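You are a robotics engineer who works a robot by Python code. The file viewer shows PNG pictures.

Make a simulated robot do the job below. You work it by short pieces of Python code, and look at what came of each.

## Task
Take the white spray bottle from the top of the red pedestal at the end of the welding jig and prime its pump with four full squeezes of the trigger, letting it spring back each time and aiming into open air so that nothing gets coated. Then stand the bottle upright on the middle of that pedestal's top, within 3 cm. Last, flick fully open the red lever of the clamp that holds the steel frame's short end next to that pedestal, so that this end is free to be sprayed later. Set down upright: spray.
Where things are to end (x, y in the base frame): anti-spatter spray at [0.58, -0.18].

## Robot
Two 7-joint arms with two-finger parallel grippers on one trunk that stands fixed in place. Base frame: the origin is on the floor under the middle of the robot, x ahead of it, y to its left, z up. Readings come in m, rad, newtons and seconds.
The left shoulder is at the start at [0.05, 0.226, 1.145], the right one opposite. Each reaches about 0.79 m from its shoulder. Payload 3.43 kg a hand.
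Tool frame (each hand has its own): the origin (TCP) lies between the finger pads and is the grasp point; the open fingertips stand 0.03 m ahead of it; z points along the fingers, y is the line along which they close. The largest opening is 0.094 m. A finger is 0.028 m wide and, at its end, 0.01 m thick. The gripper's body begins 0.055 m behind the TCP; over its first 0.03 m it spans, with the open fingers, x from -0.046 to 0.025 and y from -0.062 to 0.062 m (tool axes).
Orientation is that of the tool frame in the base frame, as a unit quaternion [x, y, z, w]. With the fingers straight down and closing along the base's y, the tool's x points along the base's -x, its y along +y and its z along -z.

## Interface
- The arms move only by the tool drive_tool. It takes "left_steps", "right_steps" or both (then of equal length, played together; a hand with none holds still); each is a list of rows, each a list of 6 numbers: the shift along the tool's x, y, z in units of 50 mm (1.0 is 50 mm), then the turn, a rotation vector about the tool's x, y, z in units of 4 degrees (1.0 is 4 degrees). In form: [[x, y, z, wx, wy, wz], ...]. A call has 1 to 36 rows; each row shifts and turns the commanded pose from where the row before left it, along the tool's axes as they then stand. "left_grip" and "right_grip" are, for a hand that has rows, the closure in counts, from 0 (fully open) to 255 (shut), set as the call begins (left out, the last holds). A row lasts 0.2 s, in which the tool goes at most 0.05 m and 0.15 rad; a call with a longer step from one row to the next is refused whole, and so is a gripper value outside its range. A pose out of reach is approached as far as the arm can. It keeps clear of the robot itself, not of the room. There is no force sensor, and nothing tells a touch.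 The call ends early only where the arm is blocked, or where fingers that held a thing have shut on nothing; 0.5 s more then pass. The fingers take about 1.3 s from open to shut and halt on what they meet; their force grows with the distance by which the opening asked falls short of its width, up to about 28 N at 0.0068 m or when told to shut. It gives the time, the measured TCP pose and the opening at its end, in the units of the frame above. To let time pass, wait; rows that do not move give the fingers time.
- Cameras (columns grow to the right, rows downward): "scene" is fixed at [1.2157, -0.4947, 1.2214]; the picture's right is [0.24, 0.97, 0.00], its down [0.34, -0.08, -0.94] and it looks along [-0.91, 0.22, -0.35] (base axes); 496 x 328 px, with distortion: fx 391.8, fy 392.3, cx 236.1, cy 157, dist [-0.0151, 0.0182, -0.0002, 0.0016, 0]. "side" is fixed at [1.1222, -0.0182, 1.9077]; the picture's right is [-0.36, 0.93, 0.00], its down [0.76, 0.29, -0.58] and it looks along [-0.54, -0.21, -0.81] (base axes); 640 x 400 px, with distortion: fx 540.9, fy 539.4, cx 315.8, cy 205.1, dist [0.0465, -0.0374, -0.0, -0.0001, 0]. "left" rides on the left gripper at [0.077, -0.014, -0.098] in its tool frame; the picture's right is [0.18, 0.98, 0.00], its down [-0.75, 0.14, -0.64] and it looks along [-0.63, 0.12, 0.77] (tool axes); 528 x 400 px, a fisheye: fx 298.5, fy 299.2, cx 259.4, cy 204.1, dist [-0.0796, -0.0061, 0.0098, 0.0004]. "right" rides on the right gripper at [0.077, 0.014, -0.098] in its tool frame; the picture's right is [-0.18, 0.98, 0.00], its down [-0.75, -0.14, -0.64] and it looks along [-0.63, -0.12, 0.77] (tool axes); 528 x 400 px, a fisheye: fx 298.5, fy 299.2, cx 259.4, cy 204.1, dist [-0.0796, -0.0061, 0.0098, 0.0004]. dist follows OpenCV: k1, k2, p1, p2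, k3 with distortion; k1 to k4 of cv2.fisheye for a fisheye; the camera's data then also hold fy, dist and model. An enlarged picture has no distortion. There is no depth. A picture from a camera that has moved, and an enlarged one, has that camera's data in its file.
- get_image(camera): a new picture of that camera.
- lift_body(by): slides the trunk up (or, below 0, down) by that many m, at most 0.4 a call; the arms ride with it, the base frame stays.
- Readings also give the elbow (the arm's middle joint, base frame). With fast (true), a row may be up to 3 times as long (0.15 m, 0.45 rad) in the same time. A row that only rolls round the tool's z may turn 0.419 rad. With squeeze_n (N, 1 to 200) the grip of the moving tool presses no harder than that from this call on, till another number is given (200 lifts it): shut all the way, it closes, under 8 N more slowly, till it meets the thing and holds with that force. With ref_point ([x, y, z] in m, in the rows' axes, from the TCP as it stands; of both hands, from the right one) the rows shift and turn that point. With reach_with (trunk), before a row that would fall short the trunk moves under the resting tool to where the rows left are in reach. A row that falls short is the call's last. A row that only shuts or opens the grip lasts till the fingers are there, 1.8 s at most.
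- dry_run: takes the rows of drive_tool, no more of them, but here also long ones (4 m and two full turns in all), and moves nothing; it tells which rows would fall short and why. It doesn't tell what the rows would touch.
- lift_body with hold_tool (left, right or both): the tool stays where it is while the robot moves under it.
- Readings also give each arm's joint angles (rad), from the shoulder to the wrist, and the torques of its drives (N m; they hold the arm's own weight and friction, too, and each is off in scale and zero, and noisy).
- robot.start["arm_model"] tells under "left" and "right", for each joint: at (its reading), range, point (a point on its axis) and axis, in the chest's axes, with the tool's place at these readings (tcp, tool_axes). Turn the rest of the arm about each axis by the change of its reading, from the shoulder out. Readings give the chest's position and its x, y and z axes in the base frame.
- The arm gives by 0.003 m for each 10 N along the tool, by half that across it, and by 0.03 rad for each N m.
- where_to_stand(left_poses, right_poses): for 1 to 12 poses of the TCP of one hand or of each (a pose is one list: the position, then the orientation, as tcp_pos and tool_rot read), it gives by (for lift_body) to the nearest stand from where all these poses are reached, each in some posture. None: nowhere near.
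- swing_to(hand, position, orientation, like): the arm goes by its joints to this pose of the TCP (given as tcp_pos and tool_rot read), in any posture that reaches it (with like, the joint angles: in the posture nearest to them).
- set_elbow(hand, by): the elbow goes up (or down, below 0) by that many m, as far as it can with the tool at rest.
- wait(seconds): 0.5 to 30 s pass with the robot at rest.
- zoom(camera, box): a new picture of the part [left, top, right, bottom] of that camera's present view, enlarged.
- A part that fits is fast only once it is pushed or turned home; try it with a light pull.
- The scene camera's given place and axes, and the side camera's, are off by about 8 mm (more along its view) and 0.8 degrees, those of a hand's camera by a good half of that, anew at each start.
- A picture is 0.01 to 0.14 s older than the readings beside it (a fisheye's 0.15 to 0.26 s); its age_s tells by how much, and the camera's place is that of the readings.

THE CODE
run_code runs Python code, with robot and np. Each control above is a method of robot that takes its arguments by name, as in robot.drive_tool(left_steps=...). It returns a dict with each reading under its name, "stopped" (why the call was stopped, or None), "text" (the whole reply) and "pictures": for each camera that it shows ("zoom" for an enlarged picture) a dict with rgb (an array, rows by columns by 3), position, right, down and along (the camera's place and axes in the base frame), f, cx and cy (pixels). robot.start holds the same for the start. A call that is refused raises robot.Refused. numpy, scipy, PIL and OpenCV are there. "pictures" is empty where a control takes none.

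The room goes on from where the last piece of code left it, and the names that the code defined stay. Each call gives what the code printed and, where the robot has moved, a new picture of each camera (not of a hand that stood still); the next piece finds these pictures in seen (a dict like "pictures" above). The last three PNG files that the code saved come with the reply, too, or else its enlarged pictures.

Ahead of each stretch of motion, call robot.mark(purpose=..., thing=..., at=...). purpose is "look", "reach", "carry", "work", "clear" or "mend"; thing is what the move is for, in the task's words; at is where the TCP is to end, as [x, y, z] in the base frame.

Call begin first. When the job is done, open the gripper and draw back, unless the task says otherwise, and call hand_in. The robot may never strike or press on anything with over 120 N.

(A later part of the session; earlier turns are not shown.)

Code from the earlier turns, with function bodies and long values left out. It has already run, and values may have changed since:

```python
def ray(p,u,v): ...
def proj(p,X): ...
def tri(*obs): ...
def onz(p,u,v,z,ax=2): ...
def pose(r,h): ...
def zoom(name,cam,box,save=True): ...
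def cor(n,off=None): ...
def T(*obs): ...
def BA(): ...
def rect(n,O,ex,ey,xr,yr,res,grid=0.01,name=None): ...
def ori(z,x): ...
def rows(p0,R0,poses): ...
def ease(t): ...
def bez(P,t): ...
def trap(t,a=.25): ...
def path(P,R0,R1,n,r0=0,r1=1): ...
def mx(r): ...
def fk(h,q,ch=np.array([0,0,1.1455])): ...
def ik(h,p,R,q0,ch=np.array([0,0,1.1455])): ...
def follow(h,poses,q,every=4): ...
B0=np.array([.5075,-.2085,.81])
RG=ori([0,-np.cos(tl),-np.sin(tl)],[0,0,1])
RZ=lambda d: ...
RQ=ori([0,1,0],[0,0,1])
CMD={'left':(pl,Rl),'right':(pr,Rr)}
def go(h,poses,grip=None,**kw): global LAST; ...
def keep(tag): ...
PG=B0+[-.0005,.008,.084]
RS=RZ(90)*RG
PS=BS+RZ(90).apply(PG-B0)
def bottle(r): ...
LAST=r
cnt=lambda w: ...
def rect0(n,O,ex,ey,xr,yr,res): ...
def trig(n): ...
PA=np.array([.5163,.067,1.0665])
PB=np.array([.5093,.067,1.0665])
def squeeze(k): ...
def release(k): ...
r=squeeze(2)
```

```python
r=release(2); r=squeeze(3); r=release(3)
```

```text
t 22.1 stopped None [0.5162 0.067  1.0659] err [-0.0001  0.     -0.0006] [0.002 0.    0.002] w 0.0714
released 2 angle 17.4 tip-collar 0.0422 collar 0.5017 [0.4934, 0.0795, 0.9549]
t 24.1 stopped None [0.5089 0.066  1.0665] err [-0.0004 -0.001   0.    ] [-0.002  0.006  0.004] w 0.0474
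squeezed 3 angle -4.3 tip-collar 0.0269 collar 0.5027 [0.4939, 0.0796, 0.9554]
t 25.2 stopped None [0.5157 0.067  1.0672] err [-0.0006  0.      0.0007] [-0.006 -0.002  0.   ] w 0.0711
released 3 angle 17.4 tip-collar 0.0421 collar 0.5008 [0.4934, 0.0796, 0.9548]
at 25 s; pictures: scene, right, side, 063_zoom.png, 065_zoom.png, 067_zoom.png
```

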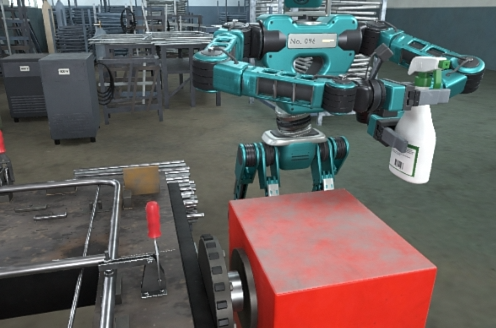

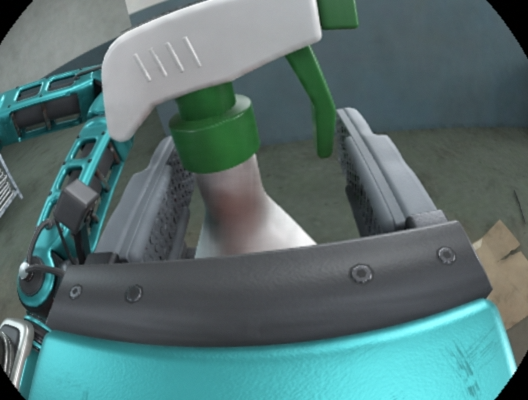

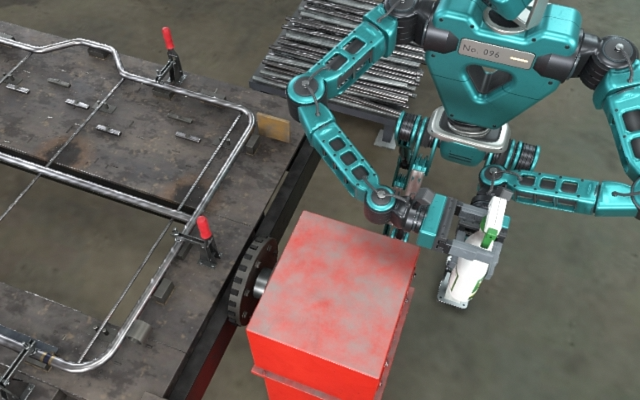

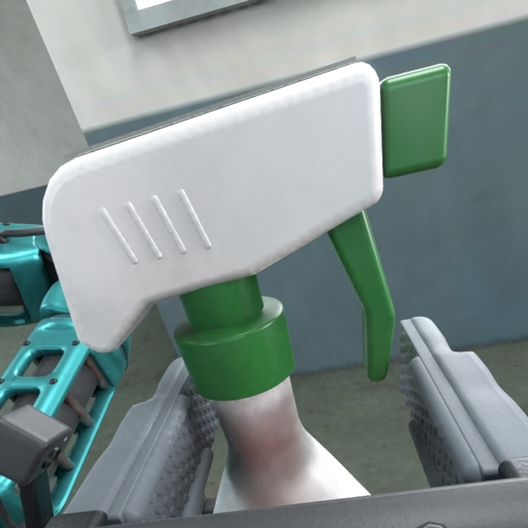

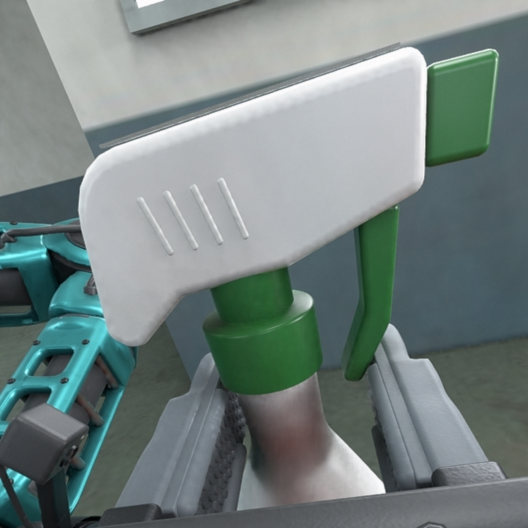

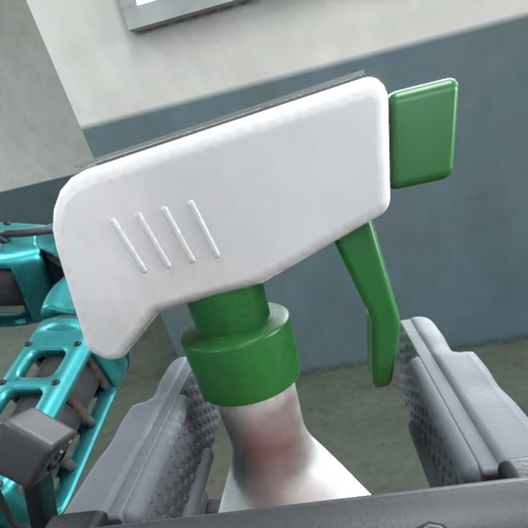

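```python
r=squeeze(4); r=release(4); print(r['text'])
```

```text
t 26.4 stopped None [0.5095 0.0679 1.0664] err [ 0.0002  0.0009 -0.0001] [-0.001  0.003  0.003] w 0.0475
squeezed 4 angle -4.0 tip-collar 0.0271 collar 0.5017 [0.4939, 0.079, 0.9546]
t 27.5 stopped None [0.5174 0.0666 1.0667] err [ 0.0011 -0.0004  0.0002] [-0.001  0.001  0.001] w 0.0715
released 4 angle 17.9 tip-collar 0.0427 collar 0.5002 [0.4952, 0.0783, 0.9541]
time_s: 27.5
left_tcp_pos: [0.4952, 0.0783, 0.9541]
left_tool_rot: [0.754, 0.0, 0.656, 0.0]
left_gripper_width: 0.0601
left_joint angles: [1.293, 0.524, -1.887, 2.079, -0.288, -1.613, -1.3]
left_joint torques: [15.79, 0.31, 7.34, 2.62, -2.52, -0.52, -0.32]
left_elbow: [0.3085, 0.3608, 1.0648]
right_tcp_pos: [0.5174, 0.0666, 1.0667]
right_tool_rot: [-0.5, -0.5, -0.499, 0.5]
right_gripper_width: 0.0715
right_joint angles: [1.4, 0.471, -1.562, 1.393, -0.017, 0.651, -1.721]
right_joint torques: [13.81, 0.18, 6.79, 1.78, 0.57, 0.17, -0.02]
right_elbow: [0.3255, -0.3423, 1.0983]
right joints allow a turn about the tool's z of: [5.411, -1.92]
trunk travel left (down, up): [-0.173, 0.094]
chest position: [0.0006, -0.0001, 1.1461]
chest axes: [[1.0, 0.0, -0.0007], [0.0, 1.0, -0.0001], [0.0007, 0.0001, 1.0]]
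at 27 s; pictures: scene, right, side, 070_zoom.png, 072_zoom.png
```

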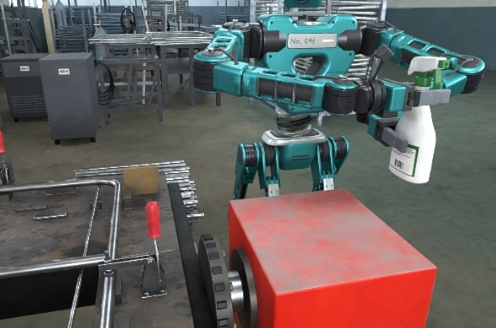

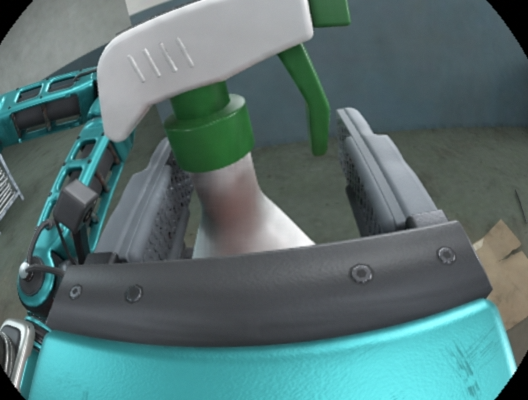

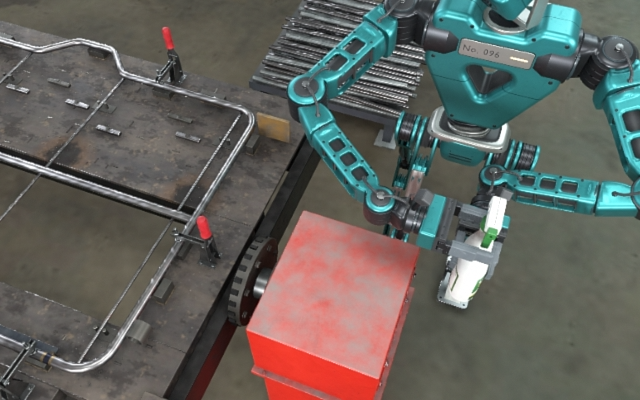

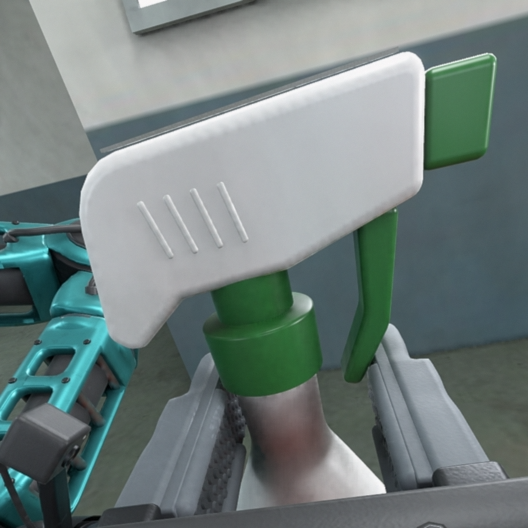

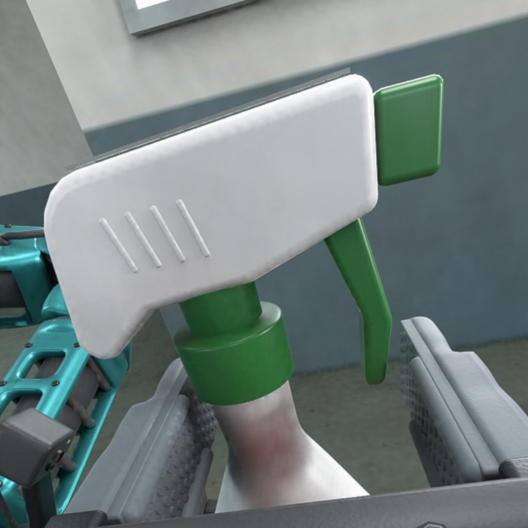

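```python
a35=np.radians(35)
RL=ori([np.cos(a35),0,-np.sin(a35)],[0,0,1])
H=np.array([.579,-.5005,.752])
EDGE=np.array([-.014,-.010,.012])   # lower outer edge of the finger that faces +y
def lever_tcp(deg,r=.134,gap=0.):
    t=np.radians(deg);u=np.array([0,np.sin(t),np.cos(t)]);n=np.array([0,-np.cos(t),np.sin(t)])
    return H+r*u+(.0115+gap)*n-RL.apply(EDGE)
for d in (0,30,60,70):print(d,lever_tcp(d))
PW=lever_tcp(0,gap=.018)-RL.apply([0,0,.11]);print(PW)
N=28
p0=CMD['right'][0]
pR=path([p0,p0+[0,-.22,0],p0+[0,-.40,0],PW],RQ,RL,N,.3,1)
BT=np.array([.5795,-.179,.81]);RT=RZ(25)*RG;PT=BT+RZ(25).apply(PG-B0)
PH=PT+[0,0,.022]
pL=[CMD['left']]*8+path([PS,PS+[.04,-.14,0],PT+[0,0,.07],PH],RS,RT,N-8,0,.9)
print(mx(rows(*CMD['right'],pR)),mx(rows(*CMD['left'],pL)))
for i in range(0,N,3):print(i,pR[i][0],pL[i][0])
follow('right',pR+[(lever_tcp(d),RL) for d in (0,20,40,60)],np.array(LAST['right_joint angles']))
print(robot.dry_run(left_steps=rows(*CMD['left'],pL+[(PT,RT)]*4),right_steps=rows(*CMD['right'],pR+[(lever_tcp(d),RL) for d in (0,20,40,60)]))['text'])
# teeth of the index disc, seen from the scene camera, on the disc's mid plane
print(T(('sc_c',428,311),('sd_p',105,243)),T(('sc_c',454,260),('sd_c',606,320)))
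for uv in [(386,122),(391,130),(397,149),(406,177),(414,215),(422,261),(428,311)]: print(onz(cor('sc_c'),*uv,-.395,1))
for uv in [(630,178),(610,198),(584,234),(557,281),(531,337),(509,392)]: print('sd',onz(cor('sd_c'),*uv,-.395,1))
```

```text
0 [ 0.5772 -0.522   0.9044]
30 [ 0.5772 -0.4535  0.8921]
60 [ 0.5772 -0.4002  0.8473]
70 [ 0.5772 -0.3885  0.827 ]
[ 0.4871 -0.54    0.9674]
(np.float64(0.030049829409581858), np.float64(0.11301659765164694)) (np.float64(0.02626820326775064), np.float64(0.08403437139231977))
0 [0.5163 0.0648 1.0665] [0.492  0.0795 0.954 ]
3 [0.5163 0.0314 1.0665] [0.492  0.0795 0.954 ]
6 [ 0.5162 -0.04    1.066 ] [0.492  0.0795 0.954 ]
9 [ 0.5154 -0.1278  1.0636] [0.4952 0.0684 0.954 ]
12 [ 0.5136 -0.2132  1.0573] [0.5121 0.0123 0.9545]
15 [ 0.5101 -0.2975  1.0456] [ 0.5351 -0.0589  0.9547]
18 [ 0.5046 -0.3817  1.0267] [ 0.5549 -0.1159  0.9513]
21 [ 0.4966 -0.4651  0.9996] [ 0.5691 -0.1548  0.941 ]
24 [ 0.4897 -0.5211  0.9763] [ 0.5752 -0.1708  0.924 ]
27 [ 0.4871 -0.54    0.9674] [ 0.5757 -0.172   0.916 ]
0 [0.516 0.065 1.066] [ 1.4   0.48 -1.56  1.4  -0.02  0.65 -1.73] err 0.0 elb [ 0.32 -0.35  1.1 ] wr [ 0.52 -0.13  1.07]
4 [0.516 0.012 1.066] [ 1.39  0.61 -1.56  1.44 -0.02  0.74 -1.73] err 0.0 elb [ 0.31 -0.38  1.1 ] wr [ 0.52 -0.18  1.07]
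8 [ 0.516 -0.099  1.065] [ 1.39  0.84 -1.56  1.44 -0.01  0.97 -1.73] err 0.0 elb [ 0.26 -0.44  1.11] wr [ 0.52 -0.29  1.06]
12 [ 0.514 -0.213  1.057] [ 1.41  1.13 -1.59  1.52 -0.04  0.95 -1.66] err 0.0 elb [ 0.2  -0.49  1.12] wr [ 0.47 -0.4   1.07]
16 [ 0.509 -0.325  1.04 ] [ 1.48  1.42 -1.66  1.65 -0.21  0.7  -1.42] err 0.0 elb [ 0.11 -0.52  1.14] wr [ 0.4  -0.48  1.09]
20 [ 0.499 -0.438  1.009] [ 1.49  1.6  -1.68  1.68 -0.6   0.49 -1.01] err 0.0 elb [ 0.06 -0.53  1.14] wr [ 0.35 -0.53  1.09]
24 [ 0.49  -0.521  0.976] [ 1.38  1.65 -1.61  1.69 -1.4   0.36 -0.18] err 0.0 elb [ 0.04 -0.53  1.15] wr [ 0.33 -0.54  1.08]
28 [ 0.577 -0.522  0.904] [ 1.28  1.3  -1.64  1.34 -1.7   0.26  0.15] err 0.0 elb [ 0.15 -0.51  1.12] wr [ 0.42 -0.52  1.01]
31 [ 0.577 -0.4    0.847] [ 0.91  1.15 -1.31  1.57 -2.72  0.45  1.08] err 0.0 elb [ 0.16 -0.5   1.06] wr [ 0.42 -0.4   0.96]
every row is in reach
(array([ 0.7021, -0.3934,  0.7578]), array([0.0121, 0.0121])) (array([ 0.5653, -0.3763,  0.7146]), array([0.0247, 0.0247]))
[ 0.498  -0.395   0.7798]
[ 0.5223 -0.395   0.7871]
[ 0.5482 -0.395   0.7865]
[ 0.5845 -0.395   0.786 ]
[ 0.6129 -0.395   0.7739]
[ 0.6391 -0.395   0.7554]
[ 0.6566 -0.395   0.7283]
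sd [ 0.5063 -0.395   0.7914]
sd [ 0.5273 -0.395   0.8043]
sd [ 0.5551 -0.395   0.8137]
sd [ 0.5844 -0.395   0.8167]
sd [ 0.6138 -0.395   0.8124]
sd [ 0.6395 -0.395   0.8038]
at 27 s; pictures: scene, side
```

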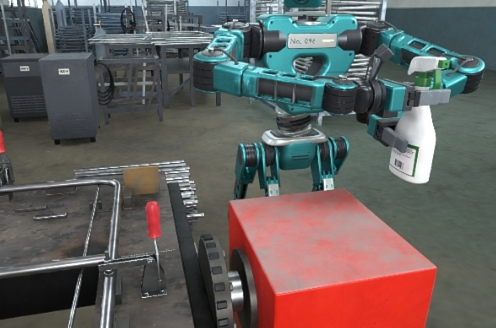

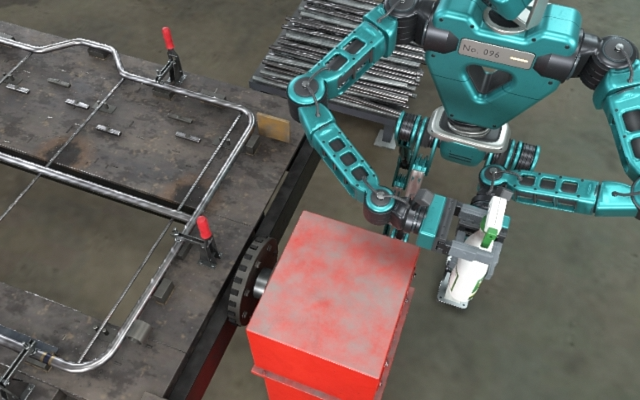

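```python
def go2(pL,pR,**kw):
    global LAST
    r=robot.drive_tool(left_steps=rows(*CMD['left'],pL),right_steps=rows(*CMD['right'],pR),**kw);LAST=r
    for h,ps in(('left',pL),('right',pR)):
        CMD[h]=ps[-1];p,R=pose(r,h)
        print(h,'t',r['time_s'],'stopped',r['stopped'],p,'err',p-ps[-1][0],(R*ps[-1][1].inv()).as_rotvec(),'w',r[h+'_gripper_width'])
    return r
robot.mark(purpose='carry',thing='white spray bottle to the middle of the pedestal top',at=PT.tolist())
r=go2(pL,pR);print(r['text'])
zoom('sc_v','scene',[255,75,395,250]);zoom('sd_v','side',[280,170,400,300]);
```

```text
left t 33.7 stopped None [ 0.5761 -0.1735  0.9172] err [ 0.0004 -0.0015  0.0012] [-0.0034  0.0004 -0.0048] w 0.0601
right t 33.7 stopped None [ 0.4876 -0.5399  0.9676] err [0.0005 0.0001 0.0002] [-0.0028 -0.0032  0.0053] w 0.0715
time_s: 33.7
left_tcp_pos: [0.5761, -0.1735, 0.9172]
left_tool_rot: [0.635, -0.406, 0.553, 0.355]
left_gripper_width: 0.0601
left_joint angles: [0.927, 0.021, -1.155, 1.021, -1.086, 0.271, -1.25]
left_joint torques: [19.13, -4.54, 6.1, 7.16, 0.74, -0.66, -0.3]
left_elbow: [0.2987, 0.2126, 0.9718]
right_tcp_pos: [0.4876, -0.5399, 0.9676]
right_tool_rot: [0.886, 0.003, 0.463, 0.0]
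right_gripper_width: 0.0715
right_joint angles: [1.414, 1.655, -1.648, 1.686, -1.649, 0.374, 0.073]
right_joint torques: [5.4, 2.89, 6.9, 0.61, -0.01, -0.81, -0.02]
right_elbow: [0.0443, -0.5303, 1.1459]
left joints allow a turn about the tool's z of: [1.745, -5.934]
right joints allow a turn about the tool's z of: [2.793, -2.967]
trunk travel left (down, up): [-0.173, 0.094]
chest position: [0.0006, -0.0004, 1.1461]
chest axes: [[1.0, 0.0, -0.0007], [0.0, 1.0, 0.0002], [0.0007, -0.0002, 1.0]]
at 34 s; pictures: scene, right, left, side, sc_v.png, sd_v.png
```

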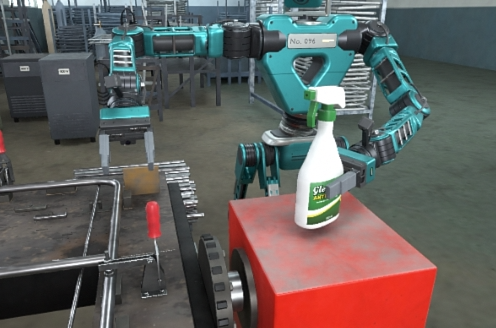

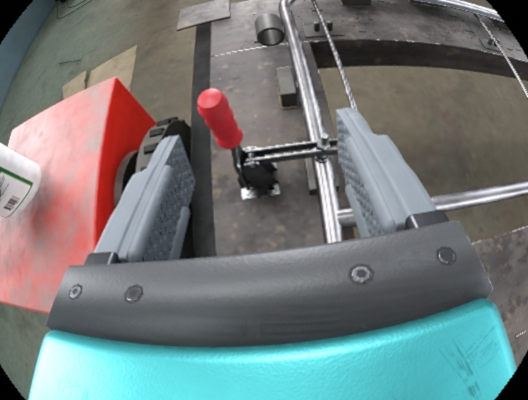

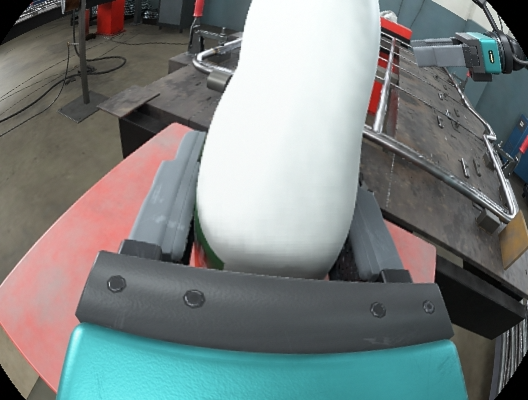

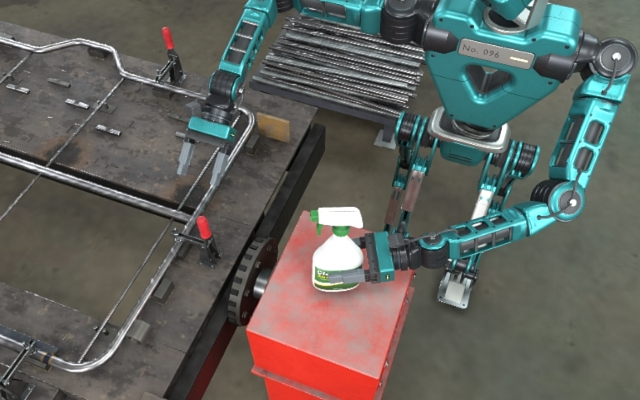

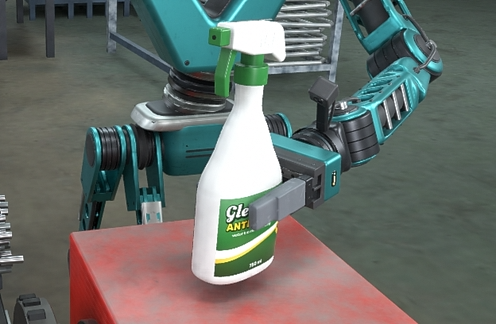

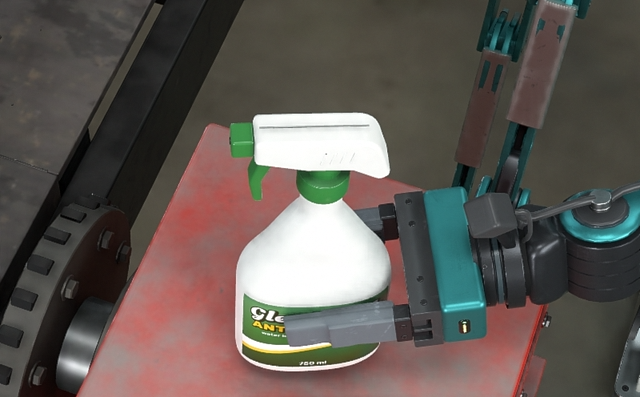

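```python
keep('6')
bt=bottle(LAST)
t0=T(('sc_b',239,287),('sd_b',305,353))[0];t1=T(('sc_v',255,263),('sd_v',313,363))
g0=T(('sc_b',197,101),('sd_b',259,135))[0];g1=T(('sc_v',222,96),('sd_v',256,199))
print(t0,bt(t0),t1);print(g0,bt(g0),g1)
f=RZ(25).apply([0,-1,0])
d=(g1[0]-bt(g0))-(t1[0]-bt(t0));print('top shift fwd',d@f,'deg',np.degrees(d@f/.19),d)
```

```text
[ 0.5375 -0.2087  0.8292] [ 0.6047 -0.1688  0.8517] (array([ 0.6042, -0.1686,  0.8497]), array([0.0002, 0.0002]))
[ 0.5134 -0.2494  1.0125] [ 0.6001 -0.2162  1.035 ] (array([ 0.5987, -0.2151,  1.033 ]), array([0.0006, 0.0006]))
top shift fwd -0.0011762702408435882 deg -0.35471221245881296 [-0.001   0.0008  0.    ]
at 34 s; pictures: none, as the robot has not moved
```

```python
PT2=PT+[0,0,.0005]
robot.mark(purpose='carry',thing='white spray bottle onto the middle of the pedestal top',at=PT2.tolist())
r=go('left',path([PH,PT2+[0,0,.004],PT2],RT,RT,5));print(r['left_joint torques'])
robot.mark(purpose='clear',thing='white spray bottle',at=PT2.tolist())
r=go('left',[(PT2,RT)],grip=0);print(r['left_joint torques'])
```

```text
t 34.9 stopped None [ 0.5757 -0.1735  0.8958] err [ 0.     -0.0015  0.0013] [-0.0045  0.0008  0.0003] w 0.0601
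[18.29, -4.57, 4.58, 7.35, 0.76, -0.42, -0.26]
t 36.5 stopped None [ 0.576  -0.172   0.8941] err [ 0.0003 -0.     -0.0004] [-0.0015  0.0007 -0.0029] w 0.0938
[13.75, -4.05, 3.08, 4.97, 0.43, 0.0, -0.35]
at 37 s; pictures: scene, left, side
```

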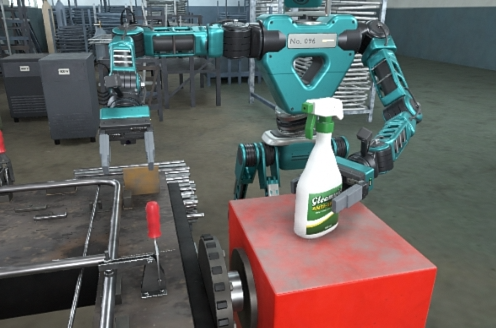

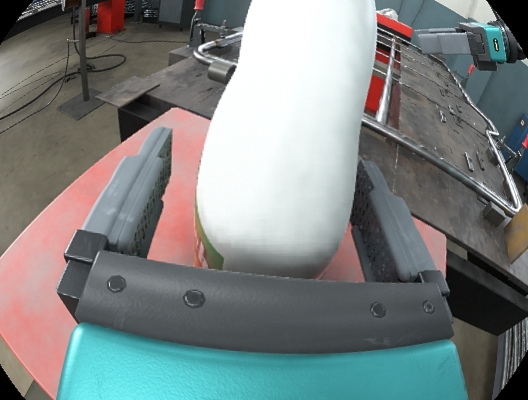

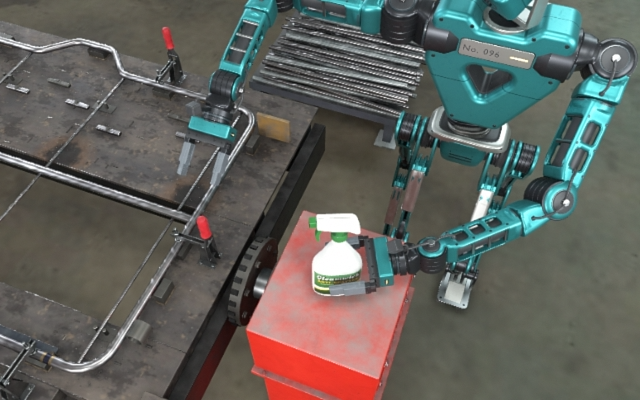

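```python
print(T(('6right',208,98),('sc_c',241,35),('sd_c',326,93)))
N=13
PC=np.array([.47,.06,.98])
pL=path([PT2,PT2-RT.apply([0,0,.17]),PC],RT,RT,N)
PL0=lever_tcp(0,gap=.012)
pR=[CMD['right']]*3+path([PW,PL0+[-.01,-.006,.007],PL0],RL,RL,N-3)
robot.mark(purpose='reach',thing='red lever of the clamp at the short end (left hand draws back)',at=PL0.tolist())
r=go2(pL,pR,right_grip=255);print(r['right_joint torques'],r['right_joint angles'])
zoom('sc_l','scene',[90,150,270,310]);zoom('sd_l','side',[150,170,290,290]);
```

```text
(array([ 0.5791, -0.5021,  0.9092]), array([0.0018, 0.0013, 0.0006]))
left t 40.1 stopped None [0.4709 0.0596 0.9792] err [ 0.0009 -0.0004 -0.0008] [-0.0026  0.0014 -0.0017] w 0.0938
right t 40.1 stopped None [ 0.5782 -0.5348  0.9051] err [ 0.001  -0.0008  0.0007] [-0.0026  0.0022 -0.0036] w 0.0
[9.24, 4.29, 6.44, 0.42, -0.04, -0.81, -0.02] [1.3, 1.297, -1.662, 1.293, -1.543, 0.255, -0.005]
at 40 s; pictures: scene, right, left, side, sc_l.png, sd_l.png
```

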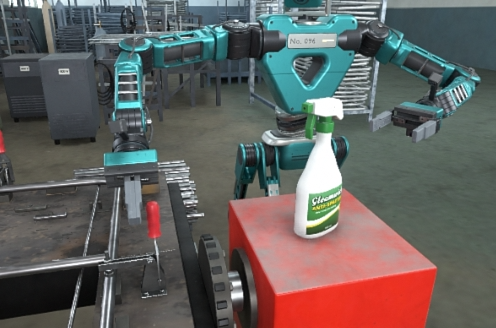

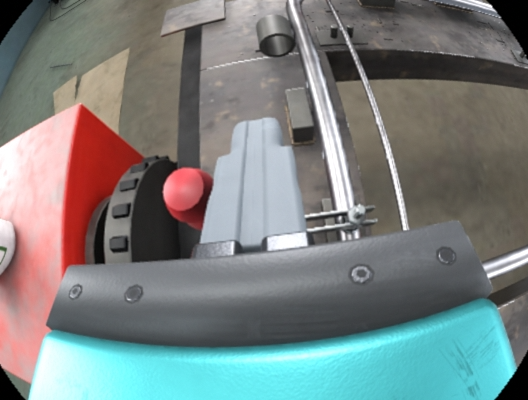

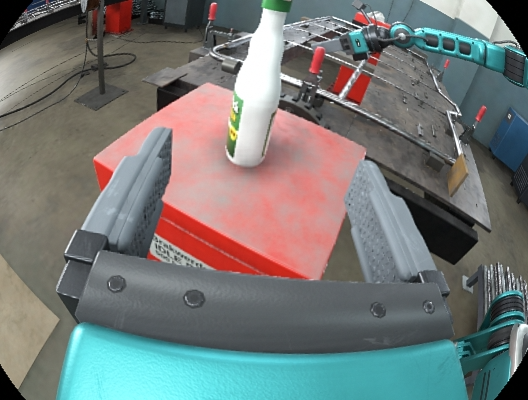

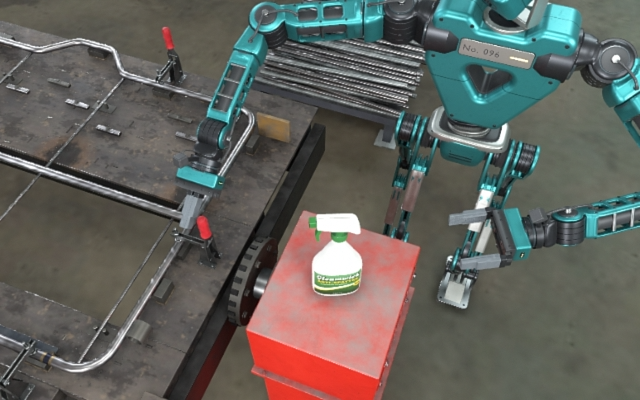

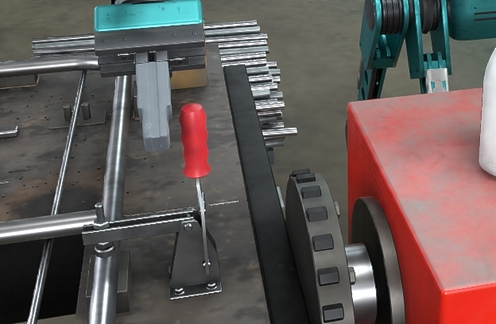

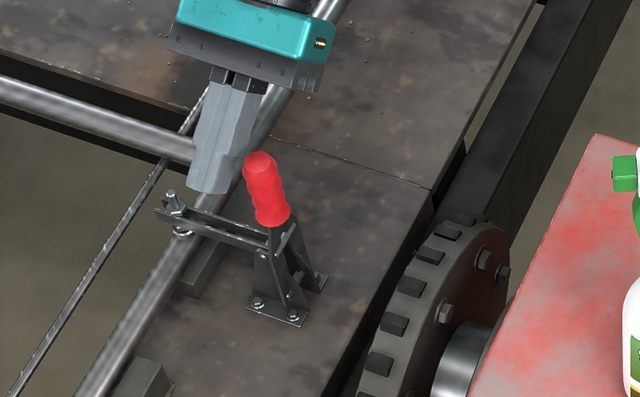

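```python
keep('7')
def wrench(r,h='right'):
    q=np.array(r[h+'_joint angles']);p,R,_=fk(h,q);J=np.zeros((3,7))
    for i in range(7):
        d=np.zeros(7);d[i]=1e-5;J[:,i]=(fk(h,q+d)[0]-p)/1e-5
    return J,np.array(r[h+'_joint torques'])
arc=lambda ds:[(lever_tcp(d,r=.131,gap=.002),RL) for d in ds]
txt=robot.dry_run(right_steps=rows(*CMD['right'],arc([-2,2,7,13,20,27,34,39,42,48,54,60,66])))['text'];print(txt)
if 'every row' in txt:
    robot.mark(purpose='work',thing='red lever of the clamp: flick it open',at=lever_tcp(60).tolist())
    r=go('right',arc([-2,2,7,13,20,27,34,39,42]));print(r['right_joint torques'],r['right_joint angles'])
    zoom('sc_l1','scene',[110,170,270,310],False);zoom('sd_l1','side',[150,170,290,290]);
    rect('sc_l1',[.579,0,0],[0,1,0],[0,0,1],(-.62,-.30),(.70,.95),.0004,name='b');
```

```text
every row is in reach
t 42.3 stopped None [ 0.5764 -0.4326  0.8766] err [-0.0008  0.0003 -0.0001] [-0.0035 -0.0005 -0.0063] w 0.0
[8.34, 4.29, 5.71, 1.33, -0.11, -0.52, -0.03] [1.119, 1.23, -1.51, 1.552, -2.546, 0.391, 0.99]
at 42 s; pictures: scene, right, side, sd_l1.png, b.png
```

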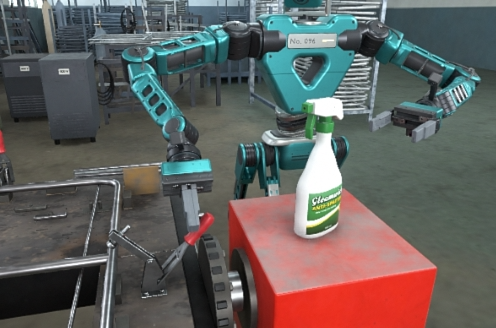

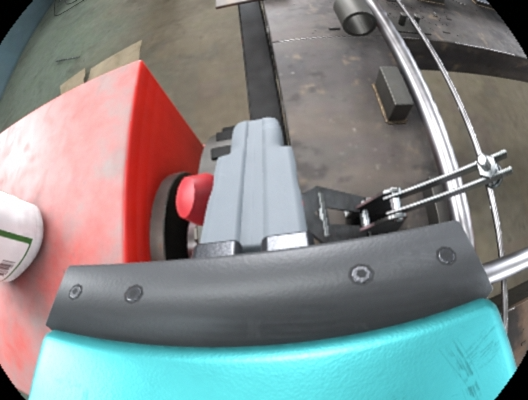

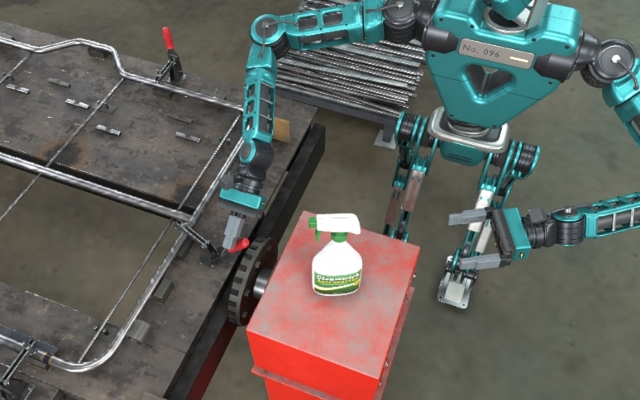

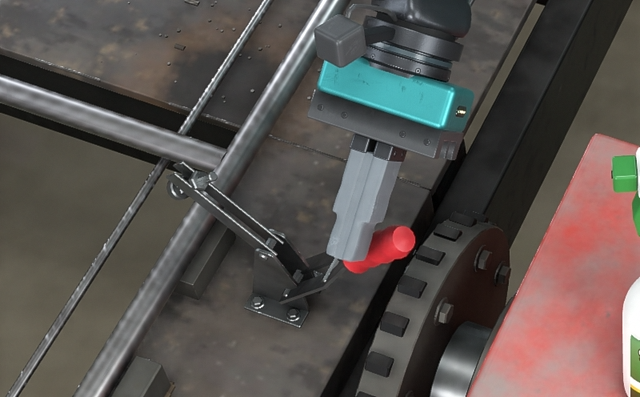

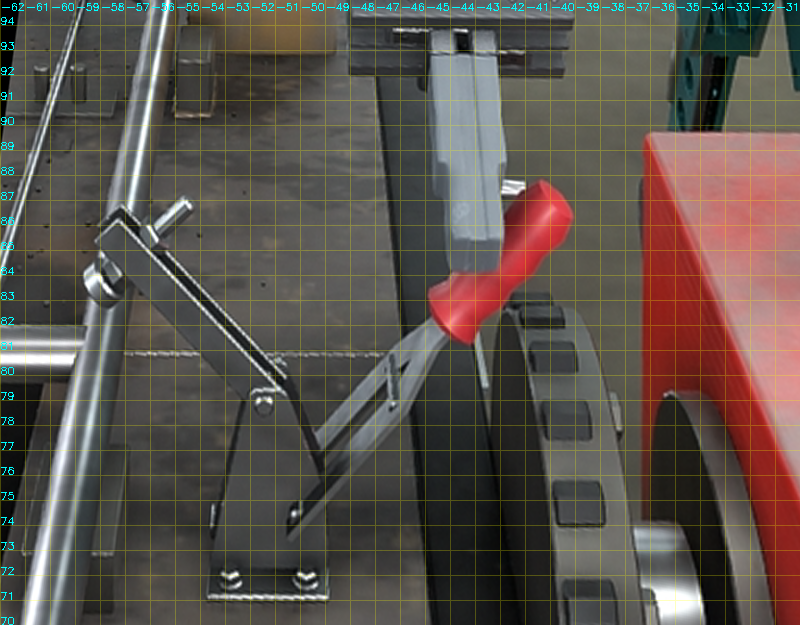

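```python
def lev(n):
    im,ys,zs=rect0(n,[.579,0,0],[0,1,0],[0,0,1],(-.53,-.33),(.77,.93),.0004)
    im=im.astype(int);m=((im[...,0]-np.maximum(im[...,1],im[...,2]))>45).astype(np.uint8)
    Y,Zz=np.meshgrid(ys-H[1],zs-H[2]);rad=np.hypot(Y,Zz);ang=np.degrees(np.arctan2(Y,Zz))
    k=(m>0)&(rad>.146)&(rad<.156)
    return np.percentile(ang[k],[2,50,98]).round(1)
print(lev('sd_l'),lev('sd_l1'))
r=go('right',arc([45,49,52]));print(r['right_joint torques'],r['right_joint angles'])
zoom('sd_l2','side',[150,170,290,290]);print(lev('sd_l2'))
```

```text
[-5.1  0.   4.9] [36.2 40.7 45.2]
t 43.4 stopped None [ 0.5785 -0.4138  0.8621] err [0.0013 0.0018 0.0005] [-0.0009  0.0013 -0.0027] w 0.0
[9.82, 5.11, 6.17, 1.25, -0.27, -0.4, -0.04] [1.049, 1.197, -1.463, 1.566, -2.658, 0.421, 1.084]
[45.6 50.8 56.3]
at 43 s; pictures: scene, right, side, sd_l2.png
```

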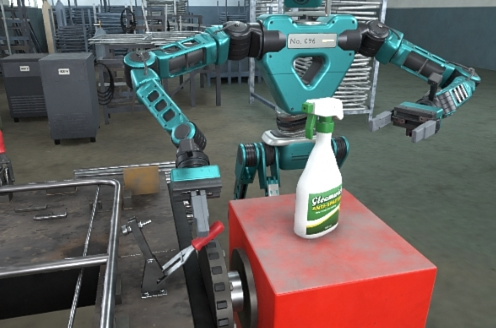

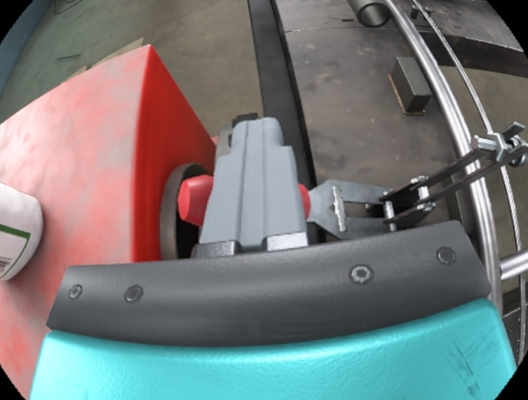

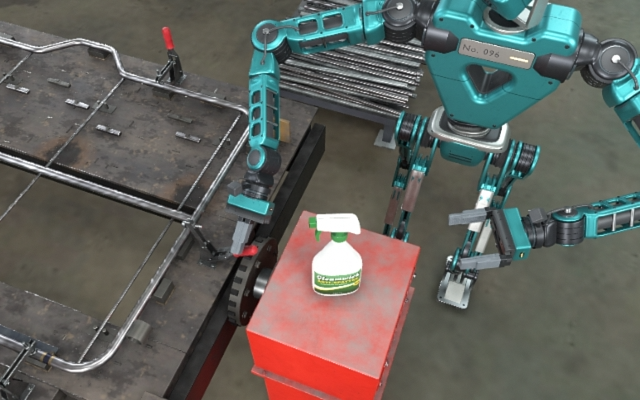

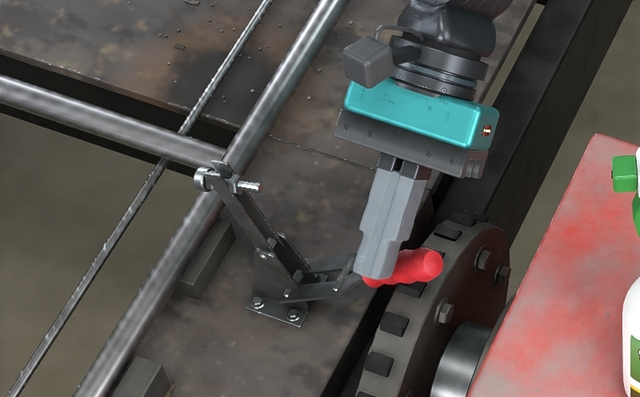

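```python
prev=50.8;cur=52;tq=np.array(r['right_joint torques'])
for d in (58,63):
    r=go('right',arc([(cur+d)/2,d]));J,t=wrench(r)
    F=np.linalg.lstsq(J.T,t-tq,rcond=None)[0]
    zoom('sd_l3','side',[150,170,290,290]);a=lev('sd_l3');print(d,a,'F',F.round(1),t)
    stop=(a[1]-prev)<(d-cur)-1.5 or np.linalg.norm(F)>15
    prev=a[1];cur=d
    if stop:break
zoom('sc_l3','scene',[110,170,270,310],False)
rect('sc_l3',[.579,0,0],[0,1,0],[0,0,1],(-.62,-.30),(.70,.95),.0004,name='b');
```

```text
t 44.2 stopped None [ 0.5787 -0.4072  0.8522] err [ 0.0015 -0.0006  0.001 ] [-0.0018  0.0013 -0.0009] w 0.0
58 [50.8 56.5 62.6] F [-2.4 -0.4  1.4] [ 9.94  5.85  6.08  1.31 -0.27 -0.4  -0.03]
t 45.0 stopped None [ 0.5767 -0.4047  0.849 ] err [-0.0005 -0.0048  0.0071] [-0.007  -0.0094 -0.0082] w 0.0
63 [50.9 56.6 62.6] F [-3.2  6.5 -8.7] [ 3.88  0.74  2.1   3.98  0.4  -0.79  0.06]
at 45 s; pictures: scene, right, side, sd_l3.png, b.png
```

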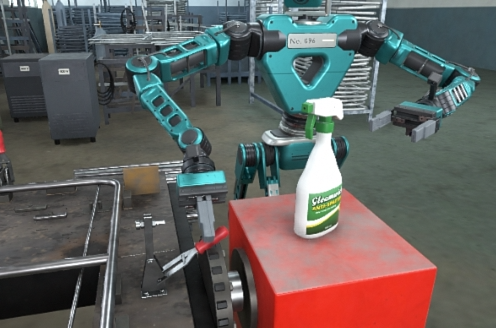

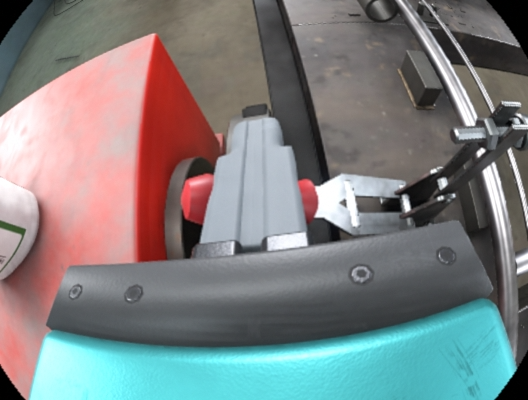

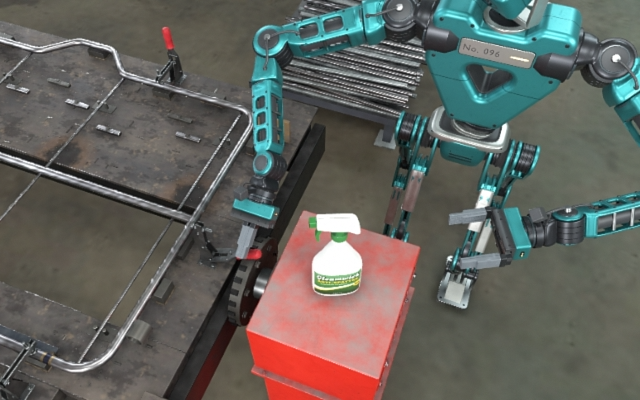

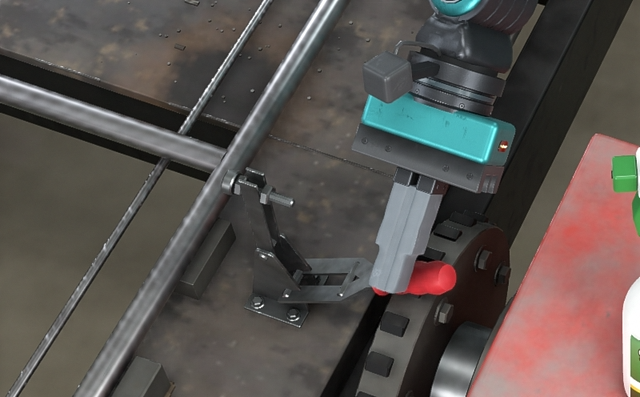

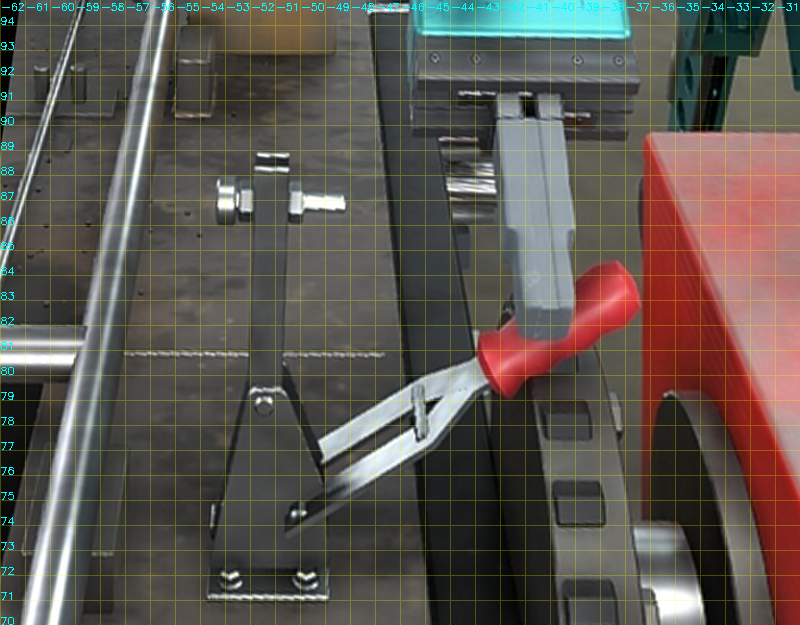

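```python
p0=CMD['right'][0];PE=np.array([.45,-.43,1.0])
p1=p0+[0,-.006,.011]
ps=[(p1,RL)]+[(bez([p1,p1+[-.01,-.02,.08],PE],t),RL) for t in (.09,.2,.32,.44,.56,.68,.79,.88,.95,1)]
txt=robot.dry_run(right_steps=rows(*CMD['right'],ps))['text'];print(txt)
if 'every row' in txt:
    robot.mark(purpose='clear',thing='red lever of the clamp',at=PE.tolist())
    r=go('right',ps,grip=0);print(r['text'])
    zoom('sd_l4','side',[150,170,290,290]);print(lev('sd_l4'))
    zoom('sc_e','scene',[255,75,395,250]);zoom('sd_e','side',[280,190,400,320]);
```

```text
every row is in reach
t 47.7 stopped None [ 0.4496 -0.4294  1.0003] err [-0.0004  0.0006  0.0003] [-0.0027 -0.0032  0.0009] w 0.0935
time_s: 47.7
left_tcp_pos: [0.4705, 0.0589, 0.9805]
left_tool_rot: [0.636, -0.405, 0.553, 0.354]
left_gripper_width: 0.0938
left_joint angles: [0.84, 0.92, -1.145, 1.95, -1.025, 0.23, -1.018]
left_joint torques: [10.77, 3.72, 4.79, 3.22, 0.26, -0.4, -0.3]
left_elbow: [0.2032, 0.4554, 1.02]
right_tcp_pos: [0.4496, -0.4294, 1.0003]
right_tool_rot: [0.886, 0.001, 0.463, 0.001]
right_gripper_width: 0.0935
right_joint angles: [1.218, 1.742, -1.393, 2.149, -2.271, 0.578, 0.819]
right_joint torques: [3.59, 3.78, 6.18, 0.54, -0.31, -0.58, -0.04]
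right_elbow: [0.0224, -0.5265, 1.1617]
right joints allow a turn about the tool's z of: [2.269, -4.712]
trunk travel left (down, up): [-0.173, 0.094]
chest position: [0.0001, 0.0007, 1.1461]
chest axes: [[1.0, 0.0, -0.0001], [0.0, 1.0, 0.0], [0.0001, 0.0, 1.0]]
[50.1 56.2 62.6]
at 48 s; pictures: scene, right, side, sd_l4.png, sc_e.png, sd_e.png
```

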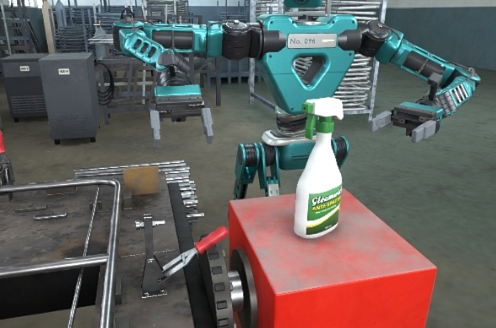

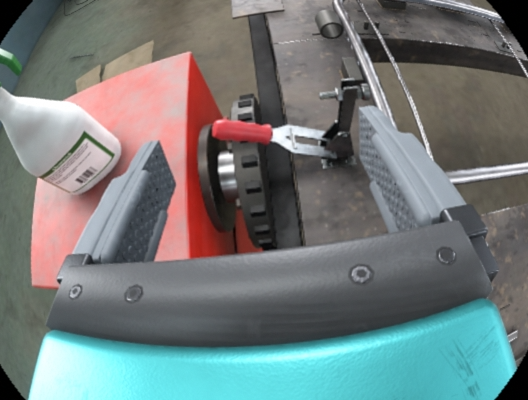

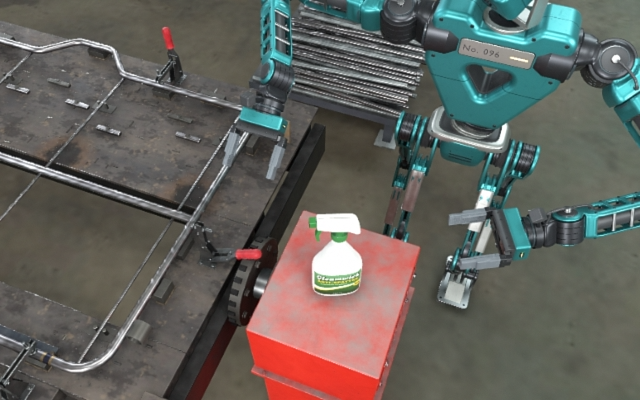

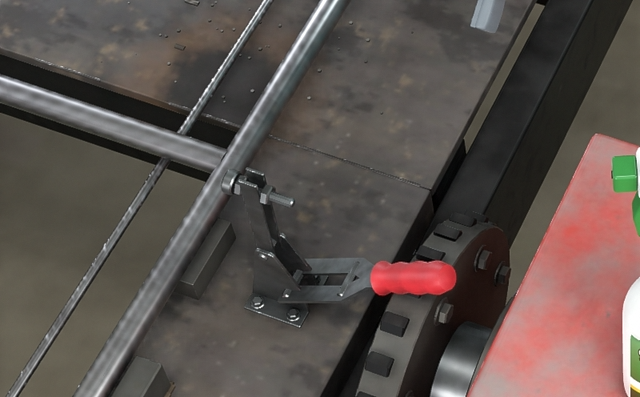

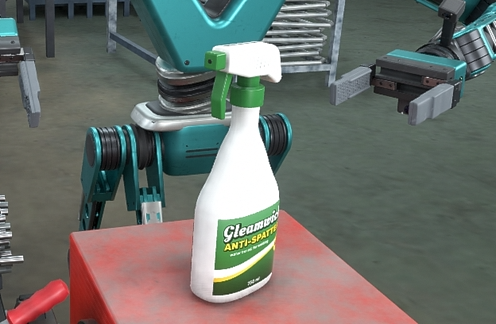

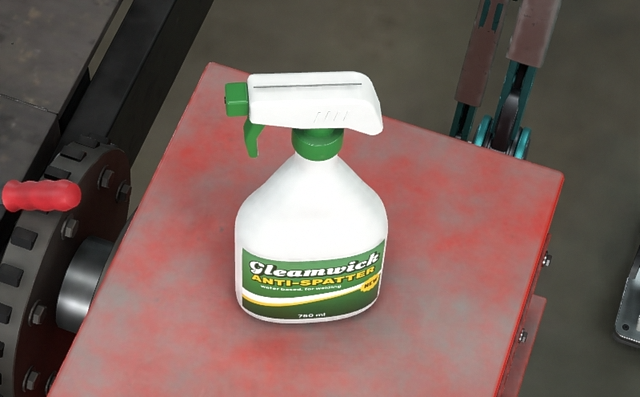

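```python
t=T(('sc_e',253,281),('sd_e',312,315));g=T(('sc_e',219,118),('sd_e',252,157))
print(t,g,'centre',t[0]-RZ(25).apply(t0-B0),g[0]-RZ(25).apply(g0-B0))
```

```text
(array([ 0.6037, -0.1689,  0.8279]), array([0.0001, 0.0001])) (array([ 0.6002, -0.2173,  1.0115]), array([0.0007, 0.0007])) centre [ 0.5764 -0.1814  0.8088] [ 0.5775 -0.1827  0.8091]
at 48 s; pictures: none, as the robot has not moved
```

Request:
hand_in()

```text
Handed in.
```

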